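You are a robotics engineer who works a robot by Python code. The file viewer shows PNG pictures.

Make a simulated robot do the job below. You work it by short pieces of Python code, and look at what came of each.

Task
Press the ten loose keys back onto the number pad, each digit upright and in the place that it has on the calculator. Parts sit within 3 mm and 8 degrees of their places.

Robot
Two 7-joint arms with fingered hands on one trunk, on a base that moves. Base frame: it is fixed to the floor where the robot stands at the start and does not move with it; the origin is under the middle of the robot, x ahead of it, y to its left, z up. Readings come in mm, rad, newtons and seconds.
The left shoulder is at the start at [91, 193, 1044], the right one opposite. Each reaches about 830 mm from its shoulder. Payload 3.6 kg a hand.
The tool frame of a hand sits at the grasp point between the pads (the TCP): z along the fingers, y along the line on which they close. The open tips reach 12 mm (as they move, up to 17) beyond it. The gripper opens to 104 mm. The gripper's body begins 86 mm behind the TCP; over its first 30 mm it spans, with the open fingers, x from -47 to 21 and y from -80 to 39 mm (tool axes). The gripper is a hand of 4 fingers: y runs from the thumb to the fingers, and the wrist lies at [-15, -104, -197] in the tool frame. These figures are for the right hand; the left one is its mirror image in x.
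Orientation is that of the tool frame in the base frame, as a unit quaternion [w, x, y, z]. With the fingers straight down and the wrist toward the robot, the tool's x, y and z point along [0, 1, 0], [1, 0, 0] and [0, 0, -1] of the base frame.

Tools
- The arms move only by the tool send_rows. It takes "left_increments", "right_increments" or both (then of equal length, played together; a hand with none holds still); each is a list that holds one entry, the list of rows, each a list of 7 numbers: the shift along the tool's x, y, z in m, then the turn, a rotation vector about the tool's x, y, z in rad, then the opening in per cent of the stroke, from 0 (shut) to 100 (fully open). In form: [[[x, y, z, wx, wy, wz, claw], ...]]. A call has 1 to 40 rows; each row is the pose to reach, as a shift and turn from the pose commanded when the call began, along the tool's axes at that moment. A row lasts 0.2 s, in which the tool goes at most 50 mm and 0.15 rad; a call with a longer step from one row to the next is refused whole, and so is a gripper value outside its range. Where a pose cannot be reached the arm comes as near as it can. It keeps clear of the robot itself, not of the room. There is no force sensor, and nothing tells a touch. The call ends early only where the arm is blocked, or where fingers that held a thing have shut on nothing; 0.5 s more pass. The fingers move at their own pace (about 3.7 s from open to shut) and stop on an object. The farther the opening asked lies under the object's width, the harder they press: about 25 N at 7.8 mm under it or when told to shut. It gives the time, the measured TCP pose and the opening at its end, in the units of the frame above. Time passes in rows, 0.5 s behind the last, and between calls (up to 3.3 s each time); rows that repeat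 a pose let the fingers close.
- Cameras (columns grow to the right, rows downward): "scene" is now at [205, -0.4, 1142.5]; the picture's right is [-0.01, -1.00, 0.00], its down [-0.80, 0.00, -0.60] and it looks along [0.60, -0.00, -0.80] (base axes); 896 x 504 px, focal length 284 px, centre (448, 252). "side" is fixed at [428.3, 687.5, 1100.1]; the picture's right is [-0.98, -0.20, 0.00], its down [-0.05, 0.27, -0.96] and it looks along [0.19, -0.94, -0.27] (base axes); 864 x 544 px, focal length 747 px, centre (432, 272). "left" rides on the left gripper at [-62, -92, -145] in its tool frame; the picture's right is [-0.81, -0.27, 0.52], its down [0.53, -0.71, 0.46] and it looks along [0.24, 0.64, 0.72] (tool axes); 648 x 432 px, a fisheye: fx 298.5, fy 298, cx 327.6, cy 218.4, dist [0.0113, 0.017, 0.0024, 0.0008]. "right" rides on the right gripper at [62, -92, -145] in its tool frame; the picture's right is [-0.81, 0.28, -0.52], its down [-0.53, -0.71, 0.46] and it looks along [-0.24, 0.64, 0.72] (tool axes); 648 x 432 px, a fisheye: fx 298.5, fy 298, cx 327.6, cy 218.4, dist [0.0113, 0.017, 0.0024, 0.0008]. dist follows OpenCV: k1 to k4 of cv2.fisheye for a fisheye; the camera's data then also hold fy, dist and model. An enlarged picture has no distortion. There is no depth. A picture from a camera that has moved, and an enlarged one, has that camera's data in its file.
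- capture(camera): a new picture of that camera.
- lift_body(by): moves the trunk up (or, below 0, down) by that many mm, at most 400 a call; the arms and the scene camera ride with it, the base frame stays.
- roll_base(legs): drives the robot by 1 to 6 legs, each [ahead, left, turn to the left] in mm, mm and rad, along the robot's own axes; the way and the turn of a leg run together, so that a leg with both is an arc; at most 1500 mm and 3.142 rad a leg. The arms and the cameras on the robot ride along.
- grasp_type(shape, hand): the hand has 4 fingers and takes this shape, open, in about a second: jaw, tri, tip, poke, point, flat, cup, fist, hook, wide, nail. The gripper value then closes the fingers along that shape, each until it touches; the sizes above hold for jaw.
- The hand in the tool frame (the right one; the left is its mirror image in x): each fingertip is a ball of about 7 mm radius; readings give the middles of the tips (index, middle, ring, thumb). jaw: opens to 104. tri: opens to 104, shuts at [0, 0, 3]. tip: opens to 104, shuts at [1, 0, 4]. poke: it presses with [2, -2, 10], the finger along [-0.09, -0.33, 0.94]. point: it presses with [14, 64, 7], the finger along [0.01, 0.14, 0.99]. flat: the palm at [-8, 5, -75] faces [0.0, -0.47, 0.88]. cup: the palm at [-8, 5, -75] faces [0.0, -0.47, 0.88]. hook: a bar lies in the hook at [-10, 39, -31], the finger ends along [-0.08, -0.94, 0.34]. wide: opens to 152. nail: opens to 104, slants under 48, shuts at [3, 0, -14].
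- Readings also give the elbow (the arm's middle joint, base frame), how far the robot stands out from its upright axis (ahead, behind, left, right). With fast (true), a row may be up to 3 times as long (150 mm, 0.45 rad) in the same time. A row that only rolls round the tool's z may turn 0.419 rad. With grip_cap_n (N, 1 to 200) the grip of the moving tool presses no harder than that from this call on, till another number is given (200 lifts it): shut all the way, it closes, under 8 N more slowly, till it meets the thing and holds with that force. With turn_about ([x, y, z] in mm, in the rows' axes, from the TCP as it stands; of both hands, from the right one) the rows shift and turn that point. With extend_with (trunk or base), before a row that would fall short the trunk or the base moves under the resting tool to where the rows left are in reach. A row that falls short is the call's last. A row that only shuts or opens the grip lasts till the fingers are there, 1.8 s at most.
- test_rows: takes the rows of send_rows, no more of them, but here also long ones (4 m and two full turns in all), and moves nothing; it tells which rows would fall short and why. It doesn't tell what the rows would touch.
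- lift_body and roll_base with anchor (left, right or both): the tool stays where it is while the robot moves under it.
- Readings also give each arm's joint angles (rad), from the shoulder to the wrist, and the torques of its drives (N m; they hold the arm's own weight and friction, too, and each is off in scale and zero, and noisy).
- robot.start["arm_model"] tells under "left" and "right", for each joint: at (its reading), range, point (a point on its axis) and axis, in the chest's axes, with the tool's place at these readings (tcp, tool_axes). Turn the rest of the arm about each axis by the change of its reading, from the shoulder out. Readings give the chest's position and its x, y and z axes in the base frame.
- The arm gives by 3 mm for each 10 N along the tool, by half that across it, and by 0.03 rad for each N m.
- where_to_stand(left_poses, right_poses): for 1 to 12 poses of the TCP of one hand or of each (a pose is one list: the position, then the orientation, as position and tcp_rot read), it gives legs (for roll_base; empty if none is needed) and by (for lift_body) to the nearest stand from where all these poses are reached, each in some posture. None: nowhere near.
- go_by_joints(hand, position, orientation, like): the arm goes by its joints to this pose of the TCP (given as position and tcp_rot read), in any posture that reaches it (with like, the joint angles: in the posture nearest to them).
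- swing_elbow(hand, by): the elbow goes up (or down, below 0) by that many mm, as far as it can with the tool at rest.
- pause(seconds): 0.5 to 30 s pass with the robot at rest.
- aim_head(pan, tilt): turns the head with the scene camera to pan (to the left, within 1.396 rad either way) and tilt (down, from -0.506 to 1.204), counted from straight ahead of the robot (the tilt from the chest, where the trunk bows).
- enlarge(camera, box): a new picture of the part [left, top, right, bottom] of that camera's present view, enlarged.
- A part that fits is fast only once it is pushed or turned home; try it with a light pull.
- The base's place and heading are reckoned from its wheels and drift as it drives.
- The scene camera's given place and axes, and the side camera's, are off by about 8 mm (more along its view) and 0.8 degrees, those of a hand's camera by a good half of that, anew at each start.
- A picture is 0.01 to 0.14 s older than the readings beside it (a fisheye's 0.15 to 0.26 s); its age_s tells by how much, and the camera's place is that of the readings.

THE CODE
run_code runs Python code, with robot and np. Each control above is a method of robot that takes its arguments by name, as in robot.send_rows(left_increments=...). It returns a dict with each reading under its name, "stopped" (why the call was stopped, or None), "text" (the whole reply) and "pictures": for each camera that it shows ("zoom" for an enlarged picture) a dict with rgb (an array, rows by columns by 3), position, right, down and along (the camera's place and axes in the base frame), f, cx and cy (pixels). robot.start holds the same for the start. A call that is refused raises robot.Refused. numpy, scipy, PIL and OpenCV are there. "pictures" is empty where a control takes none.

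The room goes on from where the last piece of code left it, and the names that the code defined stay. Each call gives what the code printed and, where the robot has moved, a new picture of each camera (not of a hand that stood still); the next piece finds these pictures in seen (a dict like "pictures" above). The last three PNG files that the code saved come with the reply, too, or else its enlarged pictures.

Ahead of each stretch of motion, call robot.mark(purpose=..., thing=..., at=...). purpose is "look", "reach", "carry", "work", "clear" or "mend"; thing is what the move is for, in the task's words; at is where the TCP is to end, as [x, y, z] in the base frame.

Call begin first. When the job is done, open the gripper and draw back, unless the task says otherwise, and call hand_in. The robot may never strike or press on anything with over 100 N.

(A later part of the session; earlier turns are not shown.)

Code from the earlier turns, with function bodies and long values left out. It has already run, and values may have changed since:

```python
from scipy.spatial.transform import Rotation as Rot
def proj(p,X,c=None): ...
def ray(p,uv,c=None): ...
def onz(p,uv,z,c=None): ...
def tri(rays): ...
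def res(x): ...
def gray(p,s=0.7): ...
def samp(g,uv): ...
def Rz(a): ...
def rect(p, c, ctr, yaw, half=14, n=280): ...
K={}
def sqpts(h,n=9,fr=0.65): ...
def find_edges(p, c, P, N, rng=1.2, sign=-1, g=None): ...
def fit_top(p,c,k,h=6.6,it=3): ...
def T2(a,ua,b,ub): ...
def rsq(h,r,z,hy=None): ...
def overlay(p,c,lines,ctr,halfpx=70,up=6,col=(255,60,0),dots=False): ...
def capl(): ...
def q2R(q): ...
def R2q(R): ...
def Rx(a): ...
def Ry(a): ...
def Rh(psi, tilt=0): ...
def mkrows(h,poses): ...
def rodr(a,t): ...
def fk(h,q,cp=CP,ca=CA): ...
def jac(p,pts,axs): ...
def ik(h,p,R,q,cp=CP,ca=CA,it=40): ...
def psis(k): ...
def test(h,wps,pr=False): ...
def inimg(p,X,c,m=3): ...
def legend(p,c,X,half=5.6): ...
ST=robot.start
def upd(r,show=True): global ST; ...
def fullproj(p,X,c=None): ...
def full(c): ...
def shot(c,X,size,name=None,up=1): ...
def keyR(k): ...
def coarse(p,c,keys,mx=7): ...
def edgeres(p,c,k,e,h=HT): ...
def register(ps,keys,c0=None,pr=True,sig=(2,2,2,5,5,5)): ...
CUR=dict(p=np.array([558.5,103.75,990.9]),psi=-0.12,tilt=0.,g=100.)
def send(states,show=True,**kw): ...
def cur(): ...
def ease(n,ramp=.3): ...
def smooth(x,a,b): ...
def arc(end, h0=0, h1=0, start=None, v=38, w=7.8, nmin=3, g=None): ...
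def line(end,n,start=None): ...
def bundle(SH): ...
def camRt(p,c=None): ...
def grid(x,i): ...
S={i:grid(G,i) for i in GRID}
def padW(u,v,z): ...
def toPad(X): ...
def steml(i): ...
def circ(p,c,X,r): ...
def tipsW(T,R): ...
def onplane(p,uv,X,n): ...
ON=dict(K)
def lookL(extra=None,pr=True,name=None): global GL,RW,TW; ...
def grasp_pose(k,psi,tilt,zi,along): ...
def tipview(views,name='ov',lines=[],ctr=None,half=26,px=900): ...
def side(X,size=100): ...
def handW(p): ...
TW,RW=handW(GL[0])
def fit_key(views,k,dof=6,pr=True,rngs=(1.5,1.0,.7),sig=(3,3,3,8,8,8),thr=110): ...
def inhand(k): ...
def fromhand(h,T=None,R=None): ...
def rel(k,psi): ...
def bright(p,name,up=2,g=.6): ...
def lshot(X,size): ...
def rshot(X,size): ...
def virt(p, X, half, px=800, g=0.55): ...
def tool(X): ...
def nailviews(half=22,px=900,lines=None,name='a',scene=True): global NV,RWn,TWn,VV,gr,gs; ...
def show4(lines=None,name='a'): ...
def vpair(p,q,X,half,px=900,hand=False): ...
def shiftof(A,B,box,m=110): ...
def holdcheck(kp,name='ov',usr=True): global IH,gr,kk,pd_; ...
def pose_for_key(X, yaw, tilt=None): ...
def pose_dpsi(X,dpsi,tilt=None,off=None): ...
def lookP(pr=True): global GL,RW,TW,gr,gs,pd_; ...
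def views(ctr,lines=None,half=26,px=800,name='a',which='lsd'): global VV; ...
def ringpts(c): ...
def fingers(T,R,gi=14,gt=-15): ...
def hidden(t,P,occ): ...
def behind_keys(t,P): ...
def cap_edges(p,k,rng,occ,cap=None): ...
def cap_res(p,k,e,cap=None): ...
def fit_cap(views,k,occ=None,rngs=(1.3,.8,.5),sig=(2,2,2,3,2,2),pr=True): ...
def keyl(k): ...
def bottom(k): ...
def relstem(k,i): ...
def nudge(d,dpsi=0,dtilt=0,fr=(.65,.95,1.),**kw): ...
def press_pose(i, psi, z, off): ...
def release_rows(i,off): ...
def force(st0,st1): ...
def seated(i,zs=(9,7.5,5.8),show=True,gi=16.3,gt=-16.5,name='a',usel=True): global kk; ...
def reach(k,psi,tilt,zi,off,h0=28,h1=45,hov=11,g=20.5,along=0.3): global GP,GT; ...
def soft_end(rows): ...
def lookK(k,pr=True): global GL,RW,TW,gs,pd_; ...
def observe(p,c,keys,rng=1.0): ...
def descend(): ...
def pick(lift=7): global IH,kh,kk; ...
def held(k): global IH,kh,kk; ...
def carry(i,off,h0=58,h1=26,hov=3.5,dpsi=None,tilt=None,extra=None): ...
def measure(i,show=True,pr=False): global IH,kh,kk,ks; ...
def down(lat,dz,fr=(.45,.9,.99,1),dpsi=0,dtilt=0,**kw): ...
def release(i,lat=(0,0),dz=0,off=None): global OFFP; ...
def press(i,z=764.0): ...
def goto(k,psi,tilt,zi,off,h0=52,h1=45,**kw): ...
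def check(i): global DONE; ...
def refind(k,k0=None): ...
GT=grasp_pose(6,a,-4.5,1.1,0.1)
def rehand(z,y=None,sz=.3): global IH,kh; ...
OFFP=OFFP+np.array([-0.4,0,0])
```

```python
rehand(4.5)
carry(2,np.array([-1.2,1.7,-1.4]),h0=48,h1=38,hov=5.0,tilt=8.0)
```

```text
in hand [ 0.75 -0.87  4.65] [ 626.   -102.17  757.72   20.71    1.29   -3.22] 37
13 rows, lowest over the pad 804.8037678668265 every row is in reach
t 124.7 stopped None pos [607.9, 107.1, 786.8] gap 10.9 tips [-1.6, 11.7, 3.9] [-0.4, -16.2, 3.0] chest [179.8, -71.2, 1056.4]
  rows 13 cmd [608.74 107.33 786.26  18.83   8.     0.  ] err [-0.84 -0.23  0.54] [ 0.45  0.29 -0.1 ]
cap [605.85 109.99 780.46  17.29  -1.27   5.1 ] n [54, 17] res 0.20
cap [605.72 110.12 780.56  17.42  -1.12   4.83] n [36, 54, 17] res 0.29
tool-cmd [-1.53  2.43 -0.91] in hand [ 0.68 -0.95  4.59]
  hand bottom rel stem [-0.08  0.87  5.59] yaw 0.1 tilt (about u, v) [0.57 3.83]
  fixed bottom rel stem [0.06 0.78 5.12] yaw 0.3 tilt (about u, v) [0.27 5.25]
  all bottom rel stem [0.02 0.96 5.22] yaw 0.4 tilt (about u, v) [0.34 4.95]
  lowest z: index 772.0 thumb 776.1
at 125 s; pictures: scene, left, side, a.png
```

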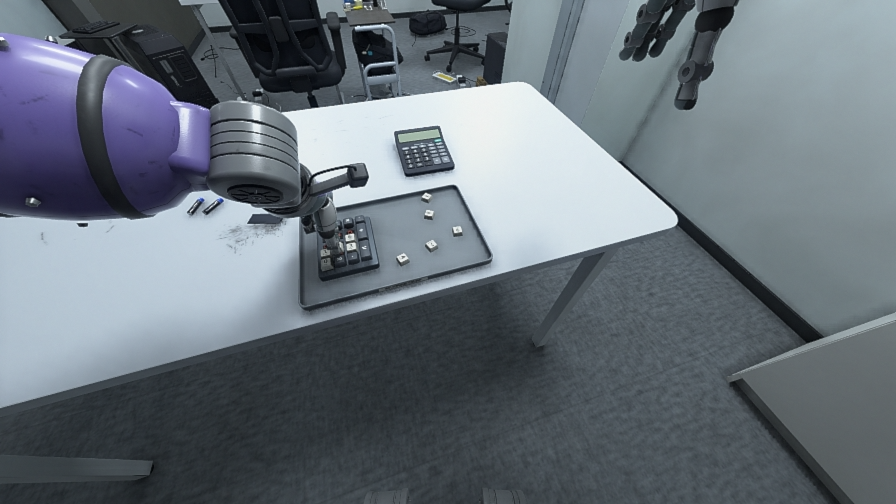

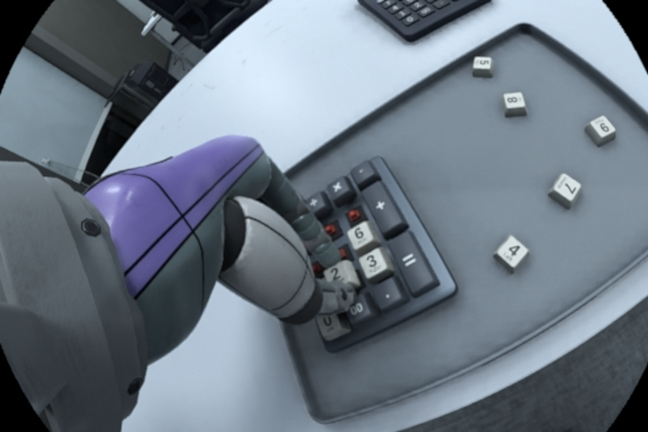

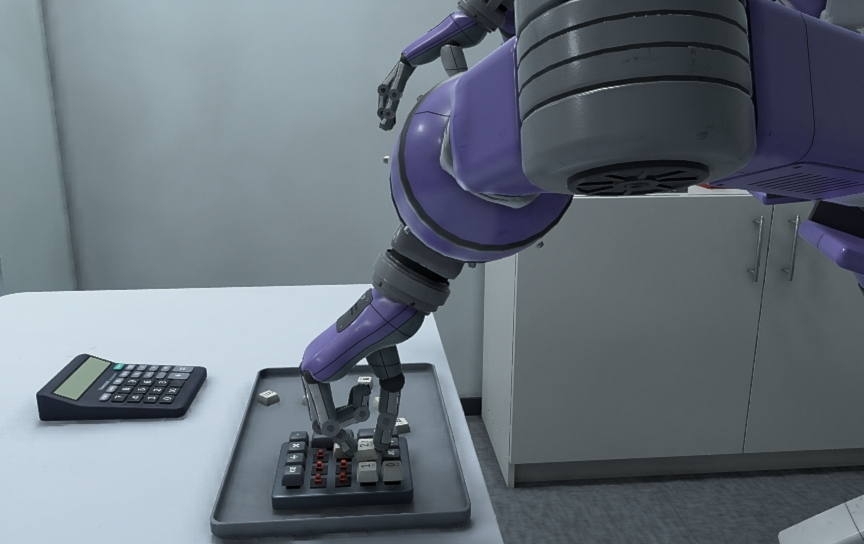

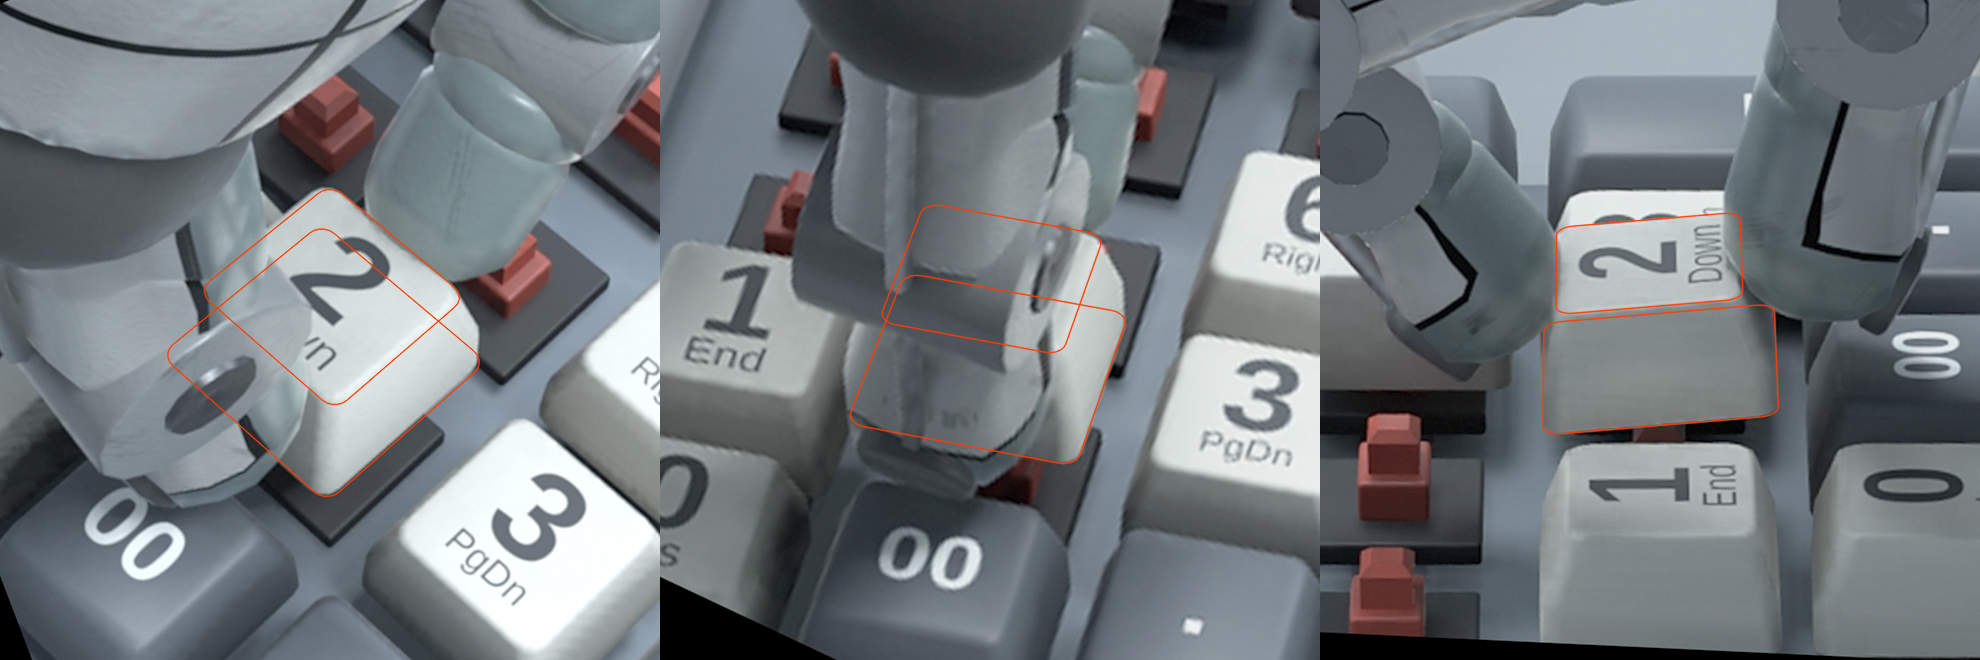

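```python
down([0,-0.9],3.9); measure(2)
```

```text
t 125.6 stopped None pos [608.4, 105.5, 783.0] gap 10.9 tips [-1.6, 11.7, 3.9] [-0.4, -16.2, 3.0] chest [179.8, -71.1, 1056.4]
  rows 4 cmd [609.   106.47 782.36  18.83   8.     0.  ] err [-0.6  -0.97  0.64] [-0.1   0.13 -0.13]
cap [606.   109.51 776.79  17.11  -0.54   5.3 ] n [35, 16] res 0.33
cap [605.92 109.38 776.77  17.26  -0.63   4.64] n [43, 35, 16] res 0.32
tool-cmd [-1.5   2.71 -1.2 ] in hand [ 0.71 -0.94  4.62]
  hand bottom rel stem [0.1  0.27 1.36] yaw 0.1 tilt (about u, v) [0.56 3.36]
  fixed bottom rel stem [0.06 0.4  1.45] yaw 0.1 tilt (about u, v) [1.03 5.23]
  all bottom rel stem [0.05 0.25 1.43] yaw 0.3 tilt (about u, v) [0.75 4.62]
  lowest z: index 767.8 thumb 771.9
at 126 s; pictures: scene, left, side, a.png
```

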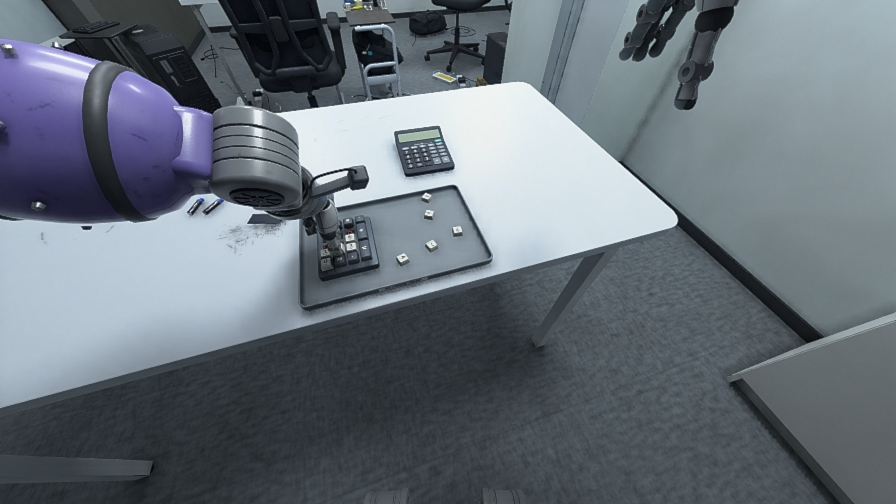

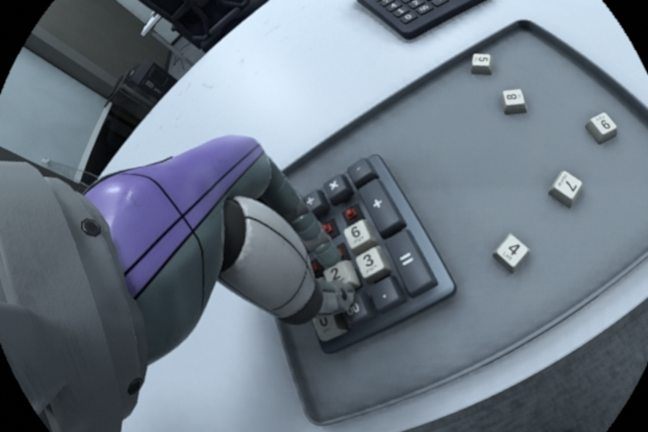

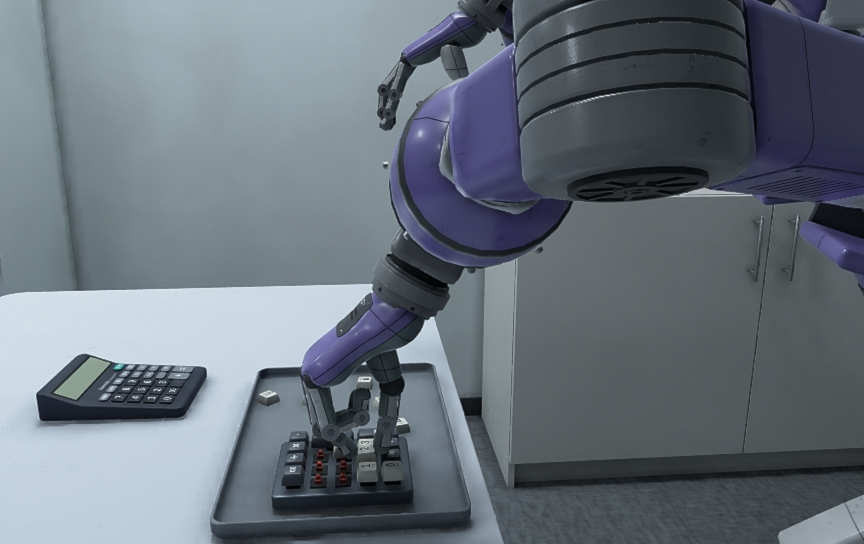

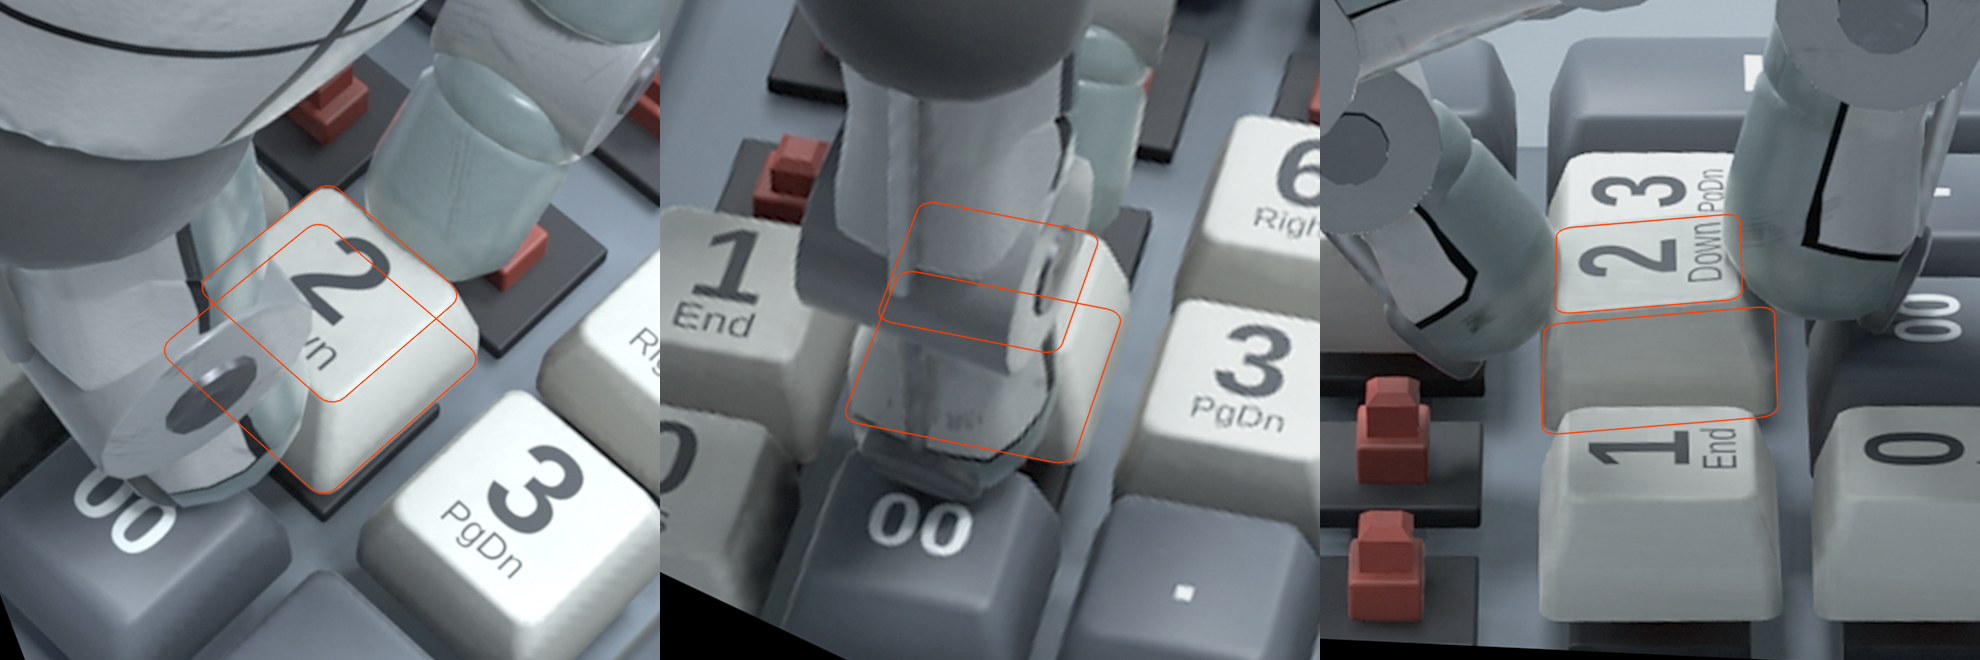

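```python
release(2,(-0.15,-0.2),0.2)
```

```text
t 128.6 stopped None pos [588.0, 100.3, 793.2] gap 17.0 tips [-0.1, 16.1, 4.3] [-0.2, -17.1, 2.5] chest [179.9, -71.2, 1056.4]
  rows 10 cmd [591.39 100.97 792.44  18.83   8.    17.5 ] err [-3.39 -0.67  0.76] [-0.1   0.13 -0.13]
key 2 score 94 bottom rel stem [-0.12 -0.03 -2.6 ] top z 772.78 yaw 0.8 tilt [-0.11 -0.4 ] tool-cmd [-0.9   2.28 -0.39]
at 129 s; pictures: scene, left, side, a.png
```

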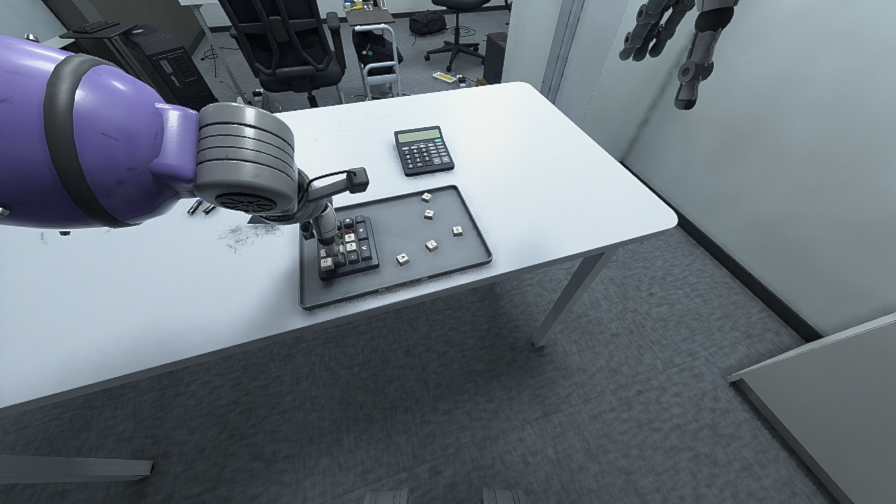

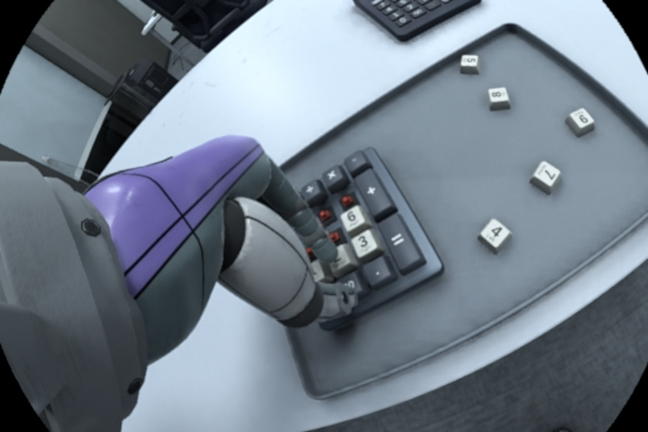

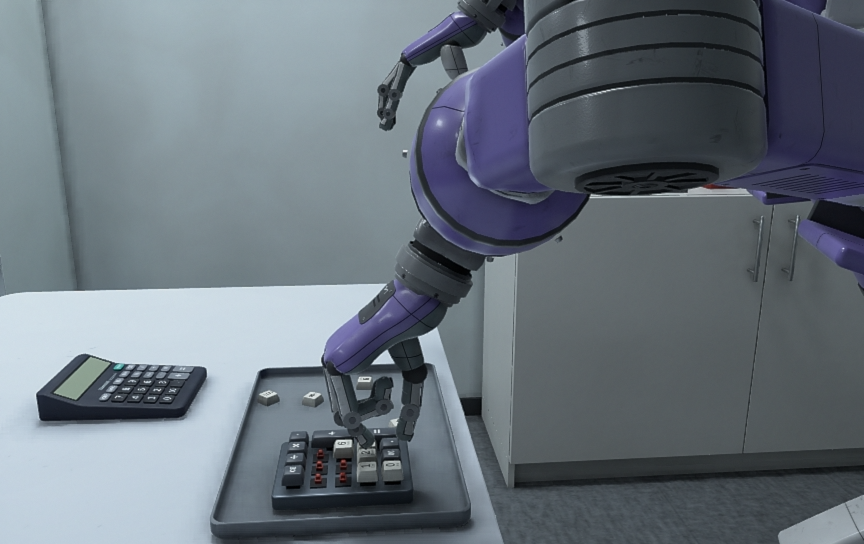

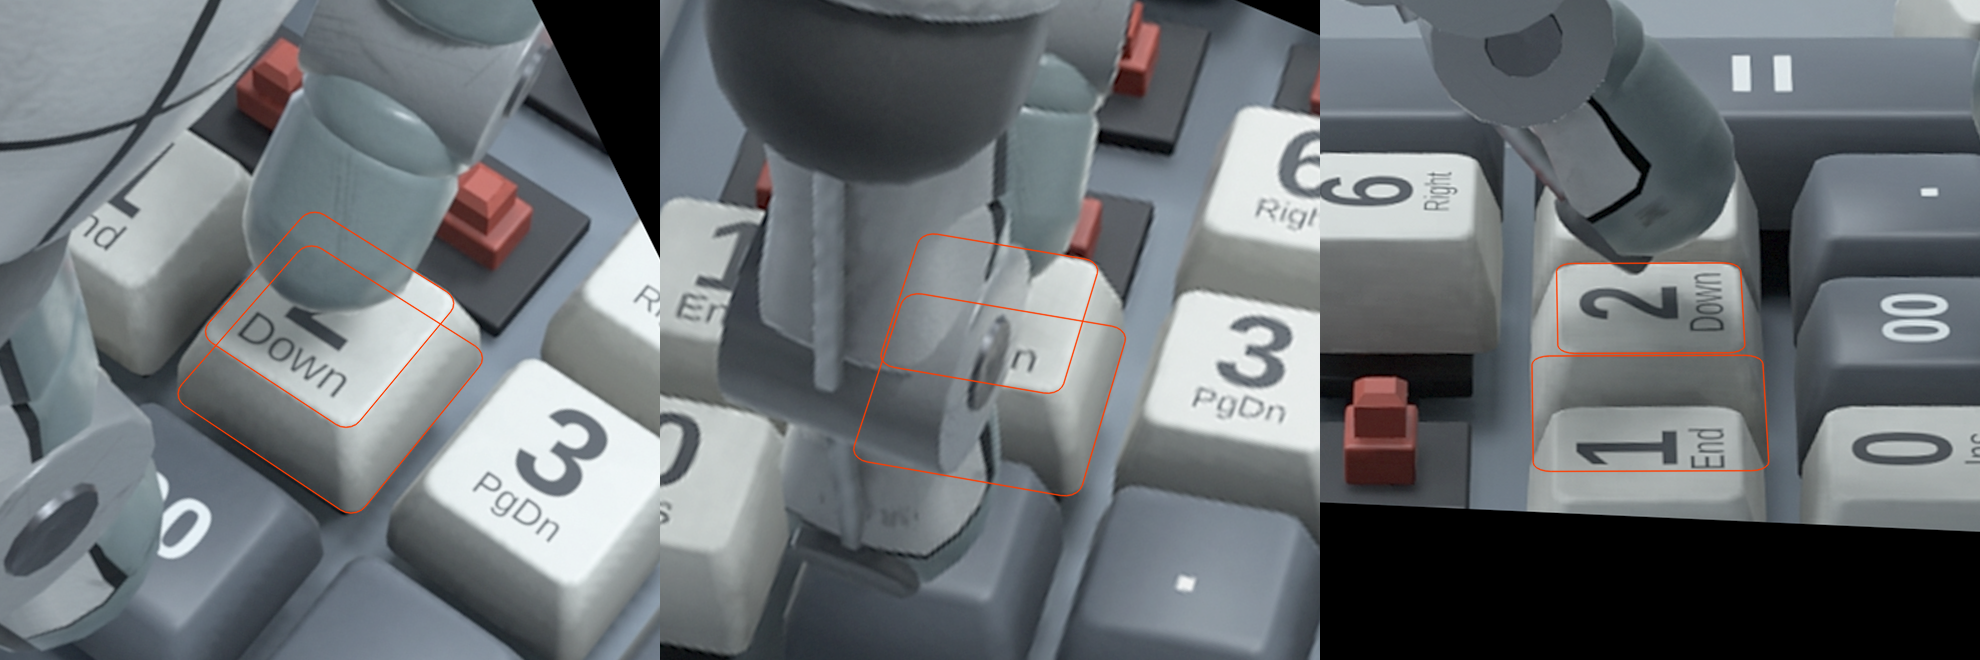

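```python
print(press(2))
def tst(rows): return robot.test_rows(left_increments=[mkrows('left',[(x[:3],Rh(x[3],x[4]),x[5]) for x in rows])])['text'][:400]
for ps in (psis(9)[0],psis(9)[0]+180):
    e=np.r_[grasp_pose(9,ps,-4.5,1,0.3),ps,-4.5,20]
    print(ps,tst(arc(e,50,45)))
```

```text
t 129.9 stopped None pos [592.4, 101.2, 785.6] gap 17.7 tips [-0.5, 14.1, 3.0] [-0.2, -17.1, 2.5] chest [179.7, -70.8, 1056.9]
  rows 5 cmd [591.39 100.97 778.94  18.83   8.    17.5 ] err [1.01 0.23 6.66] [ 0.01 -0.52 -0.05]
force [ 1.79  2.85 10.61]
key 2 score 72 bottom rel stem [ 0.15  0.04 -6.  ] top z 769.37 yaw 1.1 tilt [ 2.04 -0.34] tool-cmd [0.65 2.9  3.83]
thumb lowest 773.7
True
-80.9823616556904 every row is in reach
left fingertips at the last pose, as now bent (base frame): [[668.0, -108.0, 753.0], [673.0, -85.0, 802.0], [689.0, -79.0, 810.0], [663.0, -78.0, 751.0]]
99.0176383443096 every row is in reach
left fingertips at the last pose, as now bent (base frame): [[663.0, -80.0, 753.0], [658.0, -103.0, 802.0], [643.0, -109.0, 810.0], [668.0, -111.0, 751.0]]
at 130 s; pictures: scene, left, side, p.png
```

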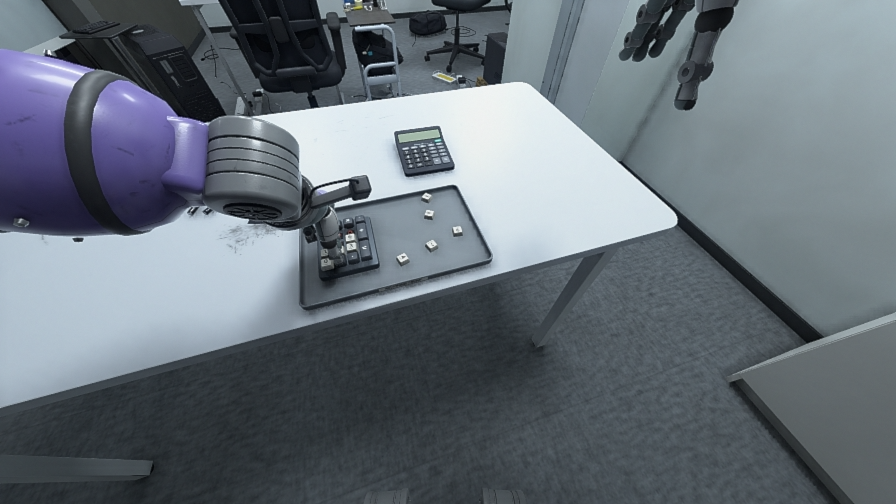

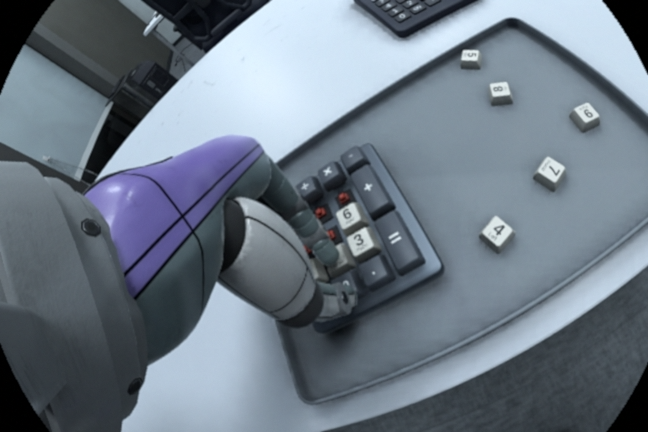

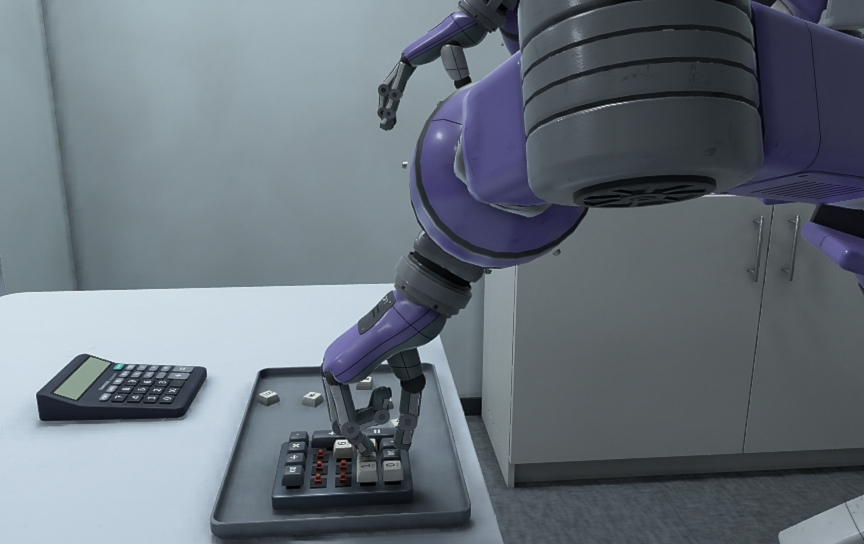

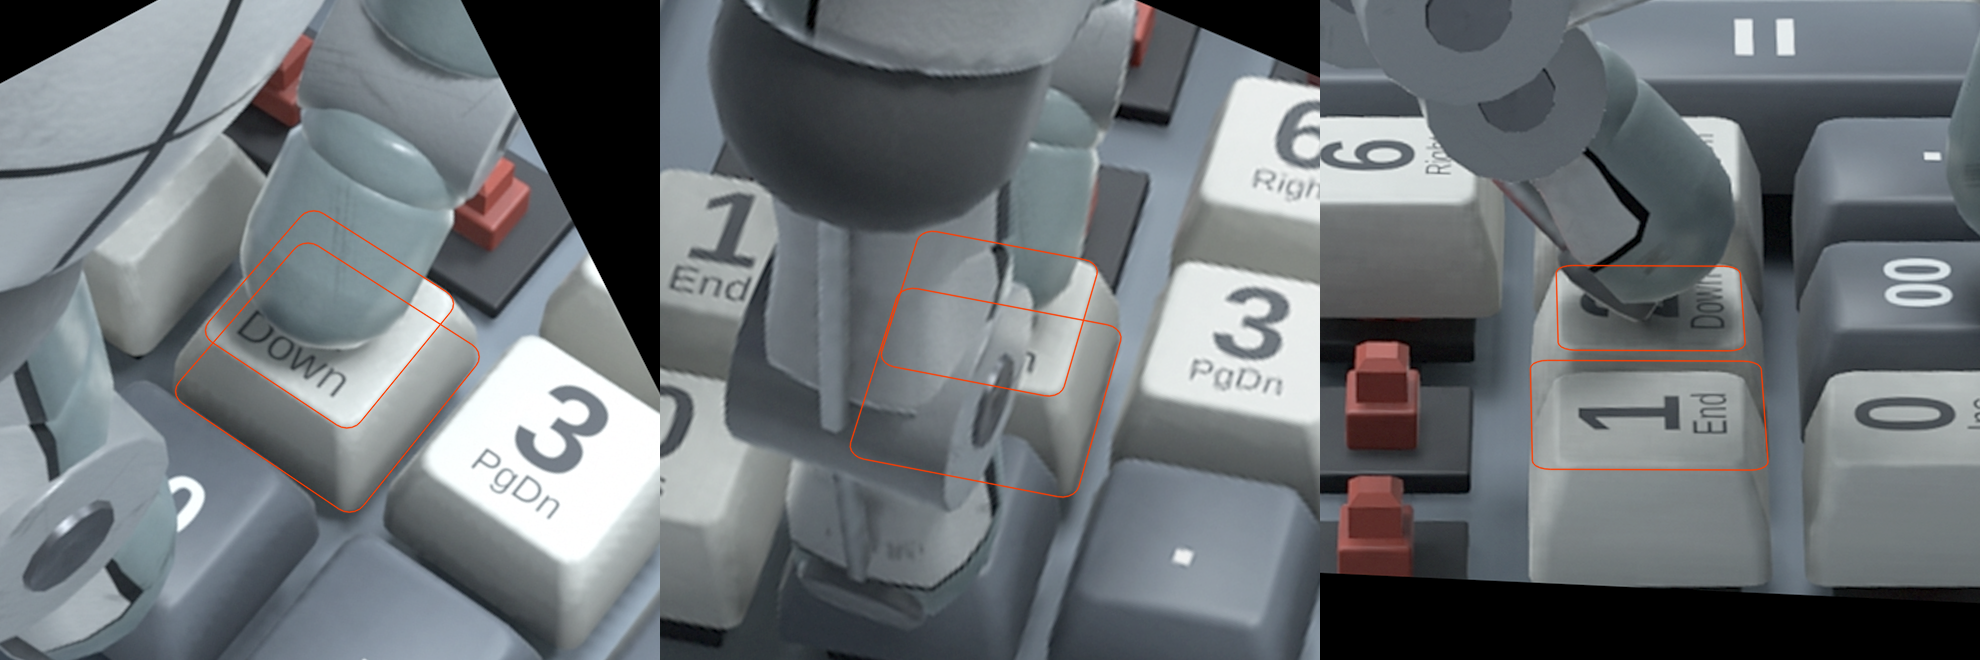

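```python
ps=psis(9)[0]+180
e=np.r_[grasp_pose(9,ps,-3.8,1.3,0.3),ps,-3.8,20]
r1=arc(e,50,45); e2=np.r_[S[9]+[0,0,18],-72,-8,20]
r2=arc(e2,50,38,start=e,v=32)
print(len(r1),len(r2),tst(r1+r2[1::2]+[e2]))
Rr=Rot.from_quat(np.roll(ST['right_tcp_rot'],-1)).as_matrix()
tipsR=np.array(ST['right_position'])+np.array(ST['right_fingertips'])@Rr.T
print(tipsR, np.array(ST['right_position'])+Rr@np.array([-15,-104,-197]))
print(min(np.linalg.norm(tipsR-(x[:3]+Rh(x[3],x[4])@np.array([15,-104,-197])),axis=1).min() for x in r1+r2))
print(min(np.linalg.norm(tipsR-(x[:3]+Rh(x[3],x[4])@np.array([-62,-92,-145])),axis=1).min() for x in r1+r2))
```

```text
15 26 every row is in reach
left fingertips at the last pose, as now bent (base frame): [[655.0, 87.0, 783.0], [656.0, 113.0, 830.0], [670.0, 122.0, 839.0], [645.0, 116.0, 779.0]]
[[ 684.2  -278.79 1030.21]
 [ 685.88 -296.49 1029.33]
 [ 684.66 -313.08 1033.76]
 [ 567.   -285.72 1031.28]] [ 522.46 -299.67 1230.37]
98.55712853756336
144.56984952202978
at 130 s; pictures: scene, side
```

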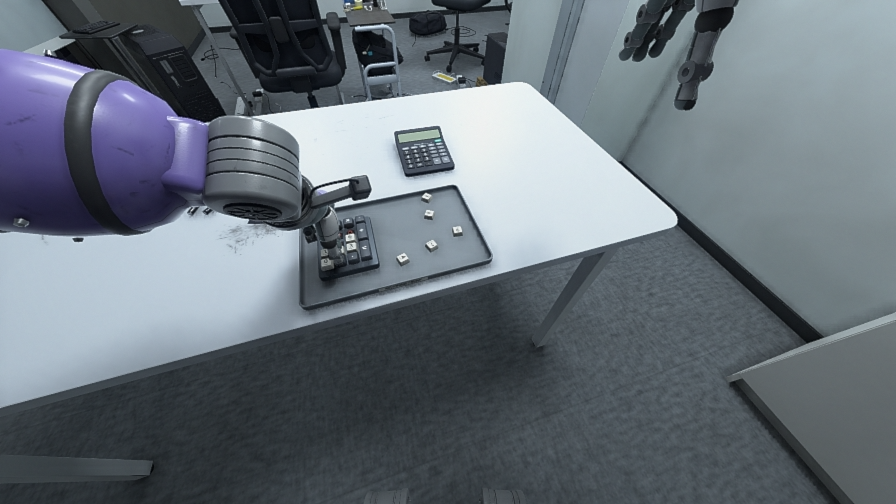

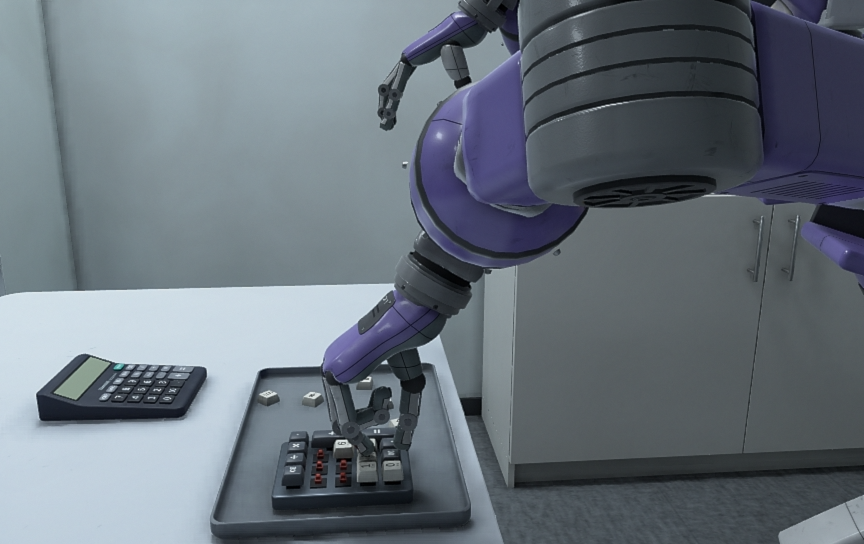

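```python
goto(9,psis(9)[0],0.2,0.3,np.array([-1.2,2.5,-1.5]),h0=58,h1=42)
check(2)
register(GL,ON)
views(K[9][:3],keyl(K[9]),px=660,half=34)
```

```text
19 rows, lowest over the pad 805.0060393124684 every row is in reach
t 133.8 stopped None pos [666.8, -96.2, 768.2] gap 17.8 tips [0.4, 17.7, 4.5] [-0.3, -18.0, 2.5] chest [179.8, -71.1, 1055.2]
  rows 19 cmd [668.75 -96.37 768.42 -80.98   0.2   20.5 ] err [-1.95  0.17 -0.22] [ 0.01  0.22 -0.07]
tool minus cmd [-2.04  1.64 -1.74] rot [-0.97 -0.7   0.05]
closed tips rel key [15.69 -0.71 11.33] [-13.52  -1.14  11.79]
cap [605.21 108.96 771.48  17.76  -0.36   0.34] n [65, 79] res 0.35
key 2 rests at [-0.05 -0.1  -3.9 ] top z 771.48 yaw 0.8
l reg [  0.16   3.8    0.05   3.53 -20.04  13.83] bias -0.11 rms 0.83 [([], [5, 9, 7, 4]), ([], [9]), ([], [9, 7]), ([], [])]
at 134 s; pictures: scene, left, side, a.png
```

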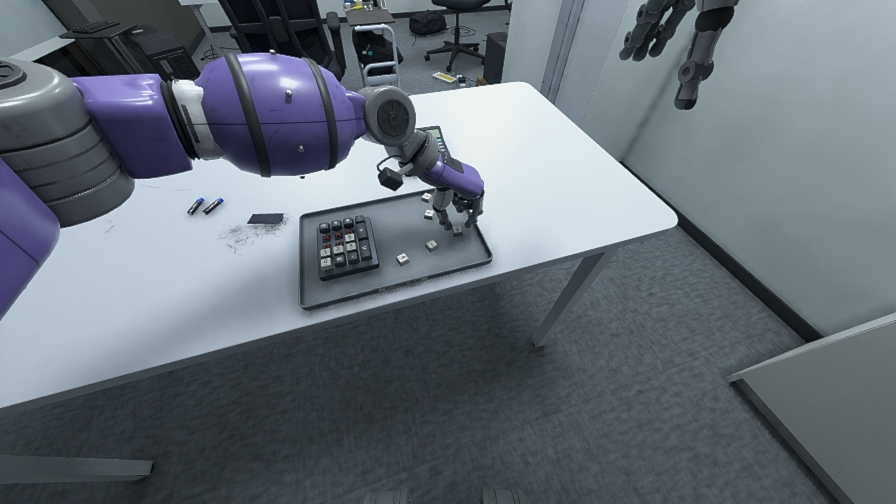

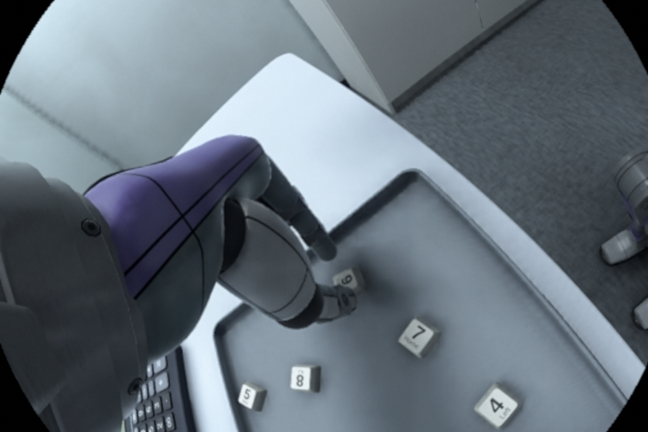

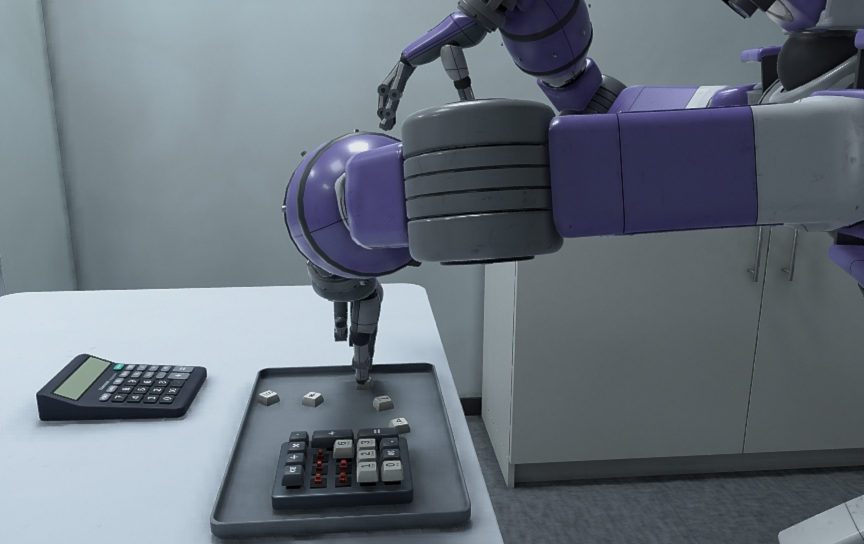

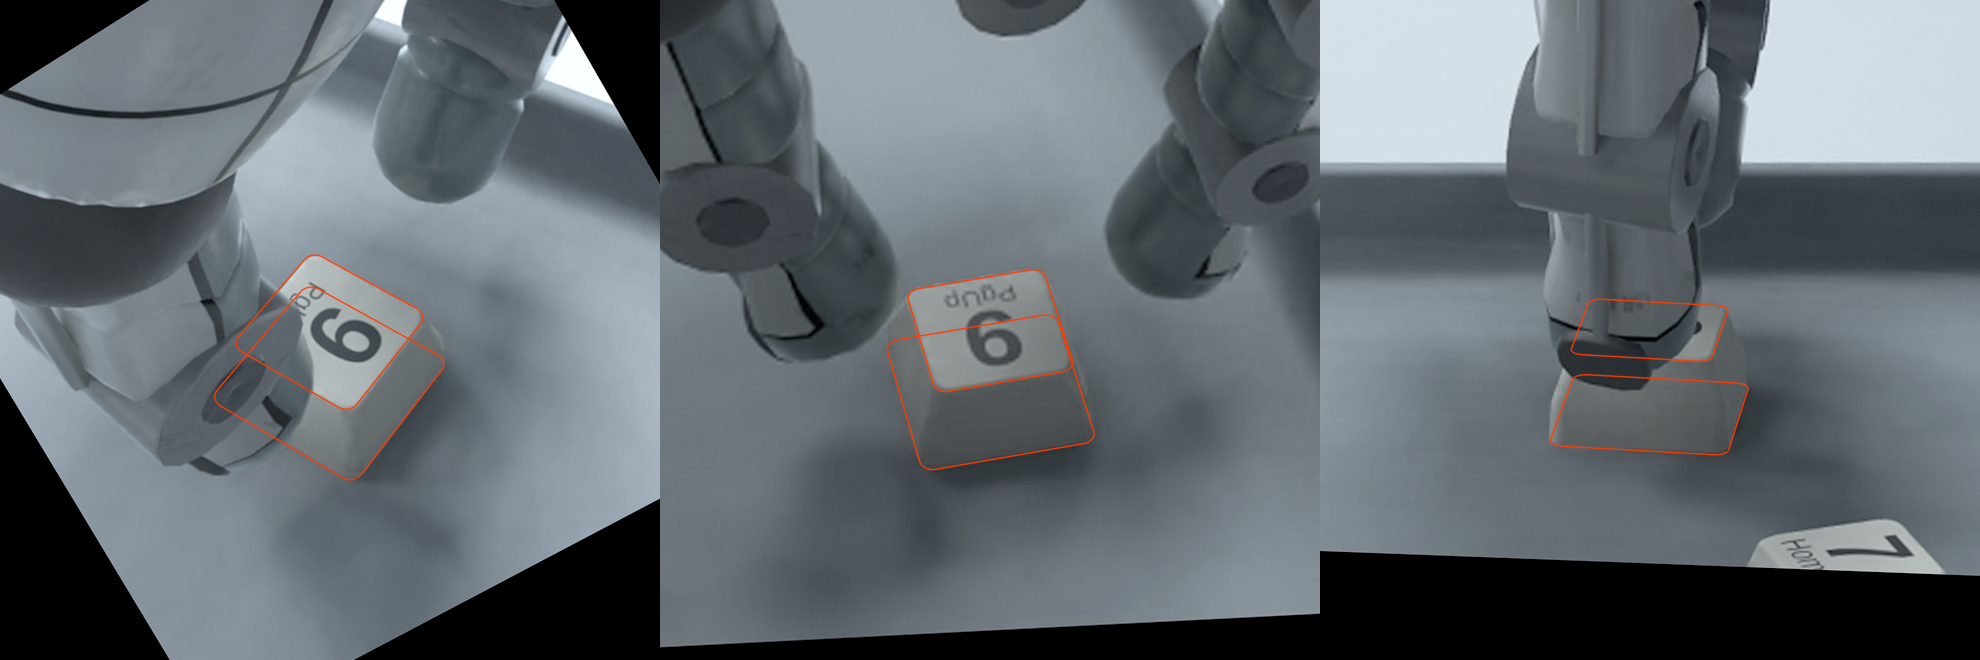

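```python
lookK(9,True); rel(K[9],CUR['psi'])
descend(); lookK(9,True); rel(K[9],CUR['psi']); print(GT-TW)
views(K[9][:3]-[0,0,3],keyl(K[9]),px=660,half=34)
```

```text
l reg [  0.08   3.78   0.06   3.18 -19.82  13.9 ] bias -0.01 rms 0.49 [([], [5, 8, 9, 7, 4]), ([], [9]), ([], [9, 7]), ([], [])]
tool minus cmd [-1.99  1.67 -1.74] rot [-0.94 -0.69  0.05]
s reg [-2.63 -1.24 -5.15  9.7   7.79 -3.18] bias 0.26 rms 0.27 [(['CE', 'div', 'x', '-', '+', '=', '00', '.'], [0, 6, 3, 2]), ([], [5, 8, 7, 4]), ([], [8, 7])]
closed tips rel key [15.66 -0.66 11.32] [-13.55  -1.09  11.79]
t 134.9 stopped None pos [667.5, -94.8, 758.1] gap 17.8 tips [0.4, 17.7, 4.5] [-0.3, -18.0, 2.5] chest [179.8, -71.0, 1055.2]
  rows 5 cmd [669.54 -95.54 757.66 -80.98   0.2   20.5 ] err [-2.04  0.74  0.44] [ 0.01  0.22 -0.07]
l reg [  2.     4.98   1.    -0.49 -20.78  14.13] bias -0.06 rms 0.90 [([], [5, 8, 9, 7, 4]), ([], [9]), ([], [7]), ([], [])]
tool minus cmd [-1.46  2.07 -2.89] rot [-0.8  -0.78  0.21]
s reg [-2.44 -0.97 -5.04 10.    7.28 -2.92] bias 0.26 rms 0.31 [(['CE', 'div', 'x', '-', '+', '=', '00', '.'], [0, 6, 3]), ([], [5, 8, 7, 4]), ([], [7])]
closed tips rel key [14.65  0.88 -0.61] [-14.56   0.37  -0.08]
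[-0.53 -0.4   1.15]
at 135 s; pictures: scene, left, side, a.png
```

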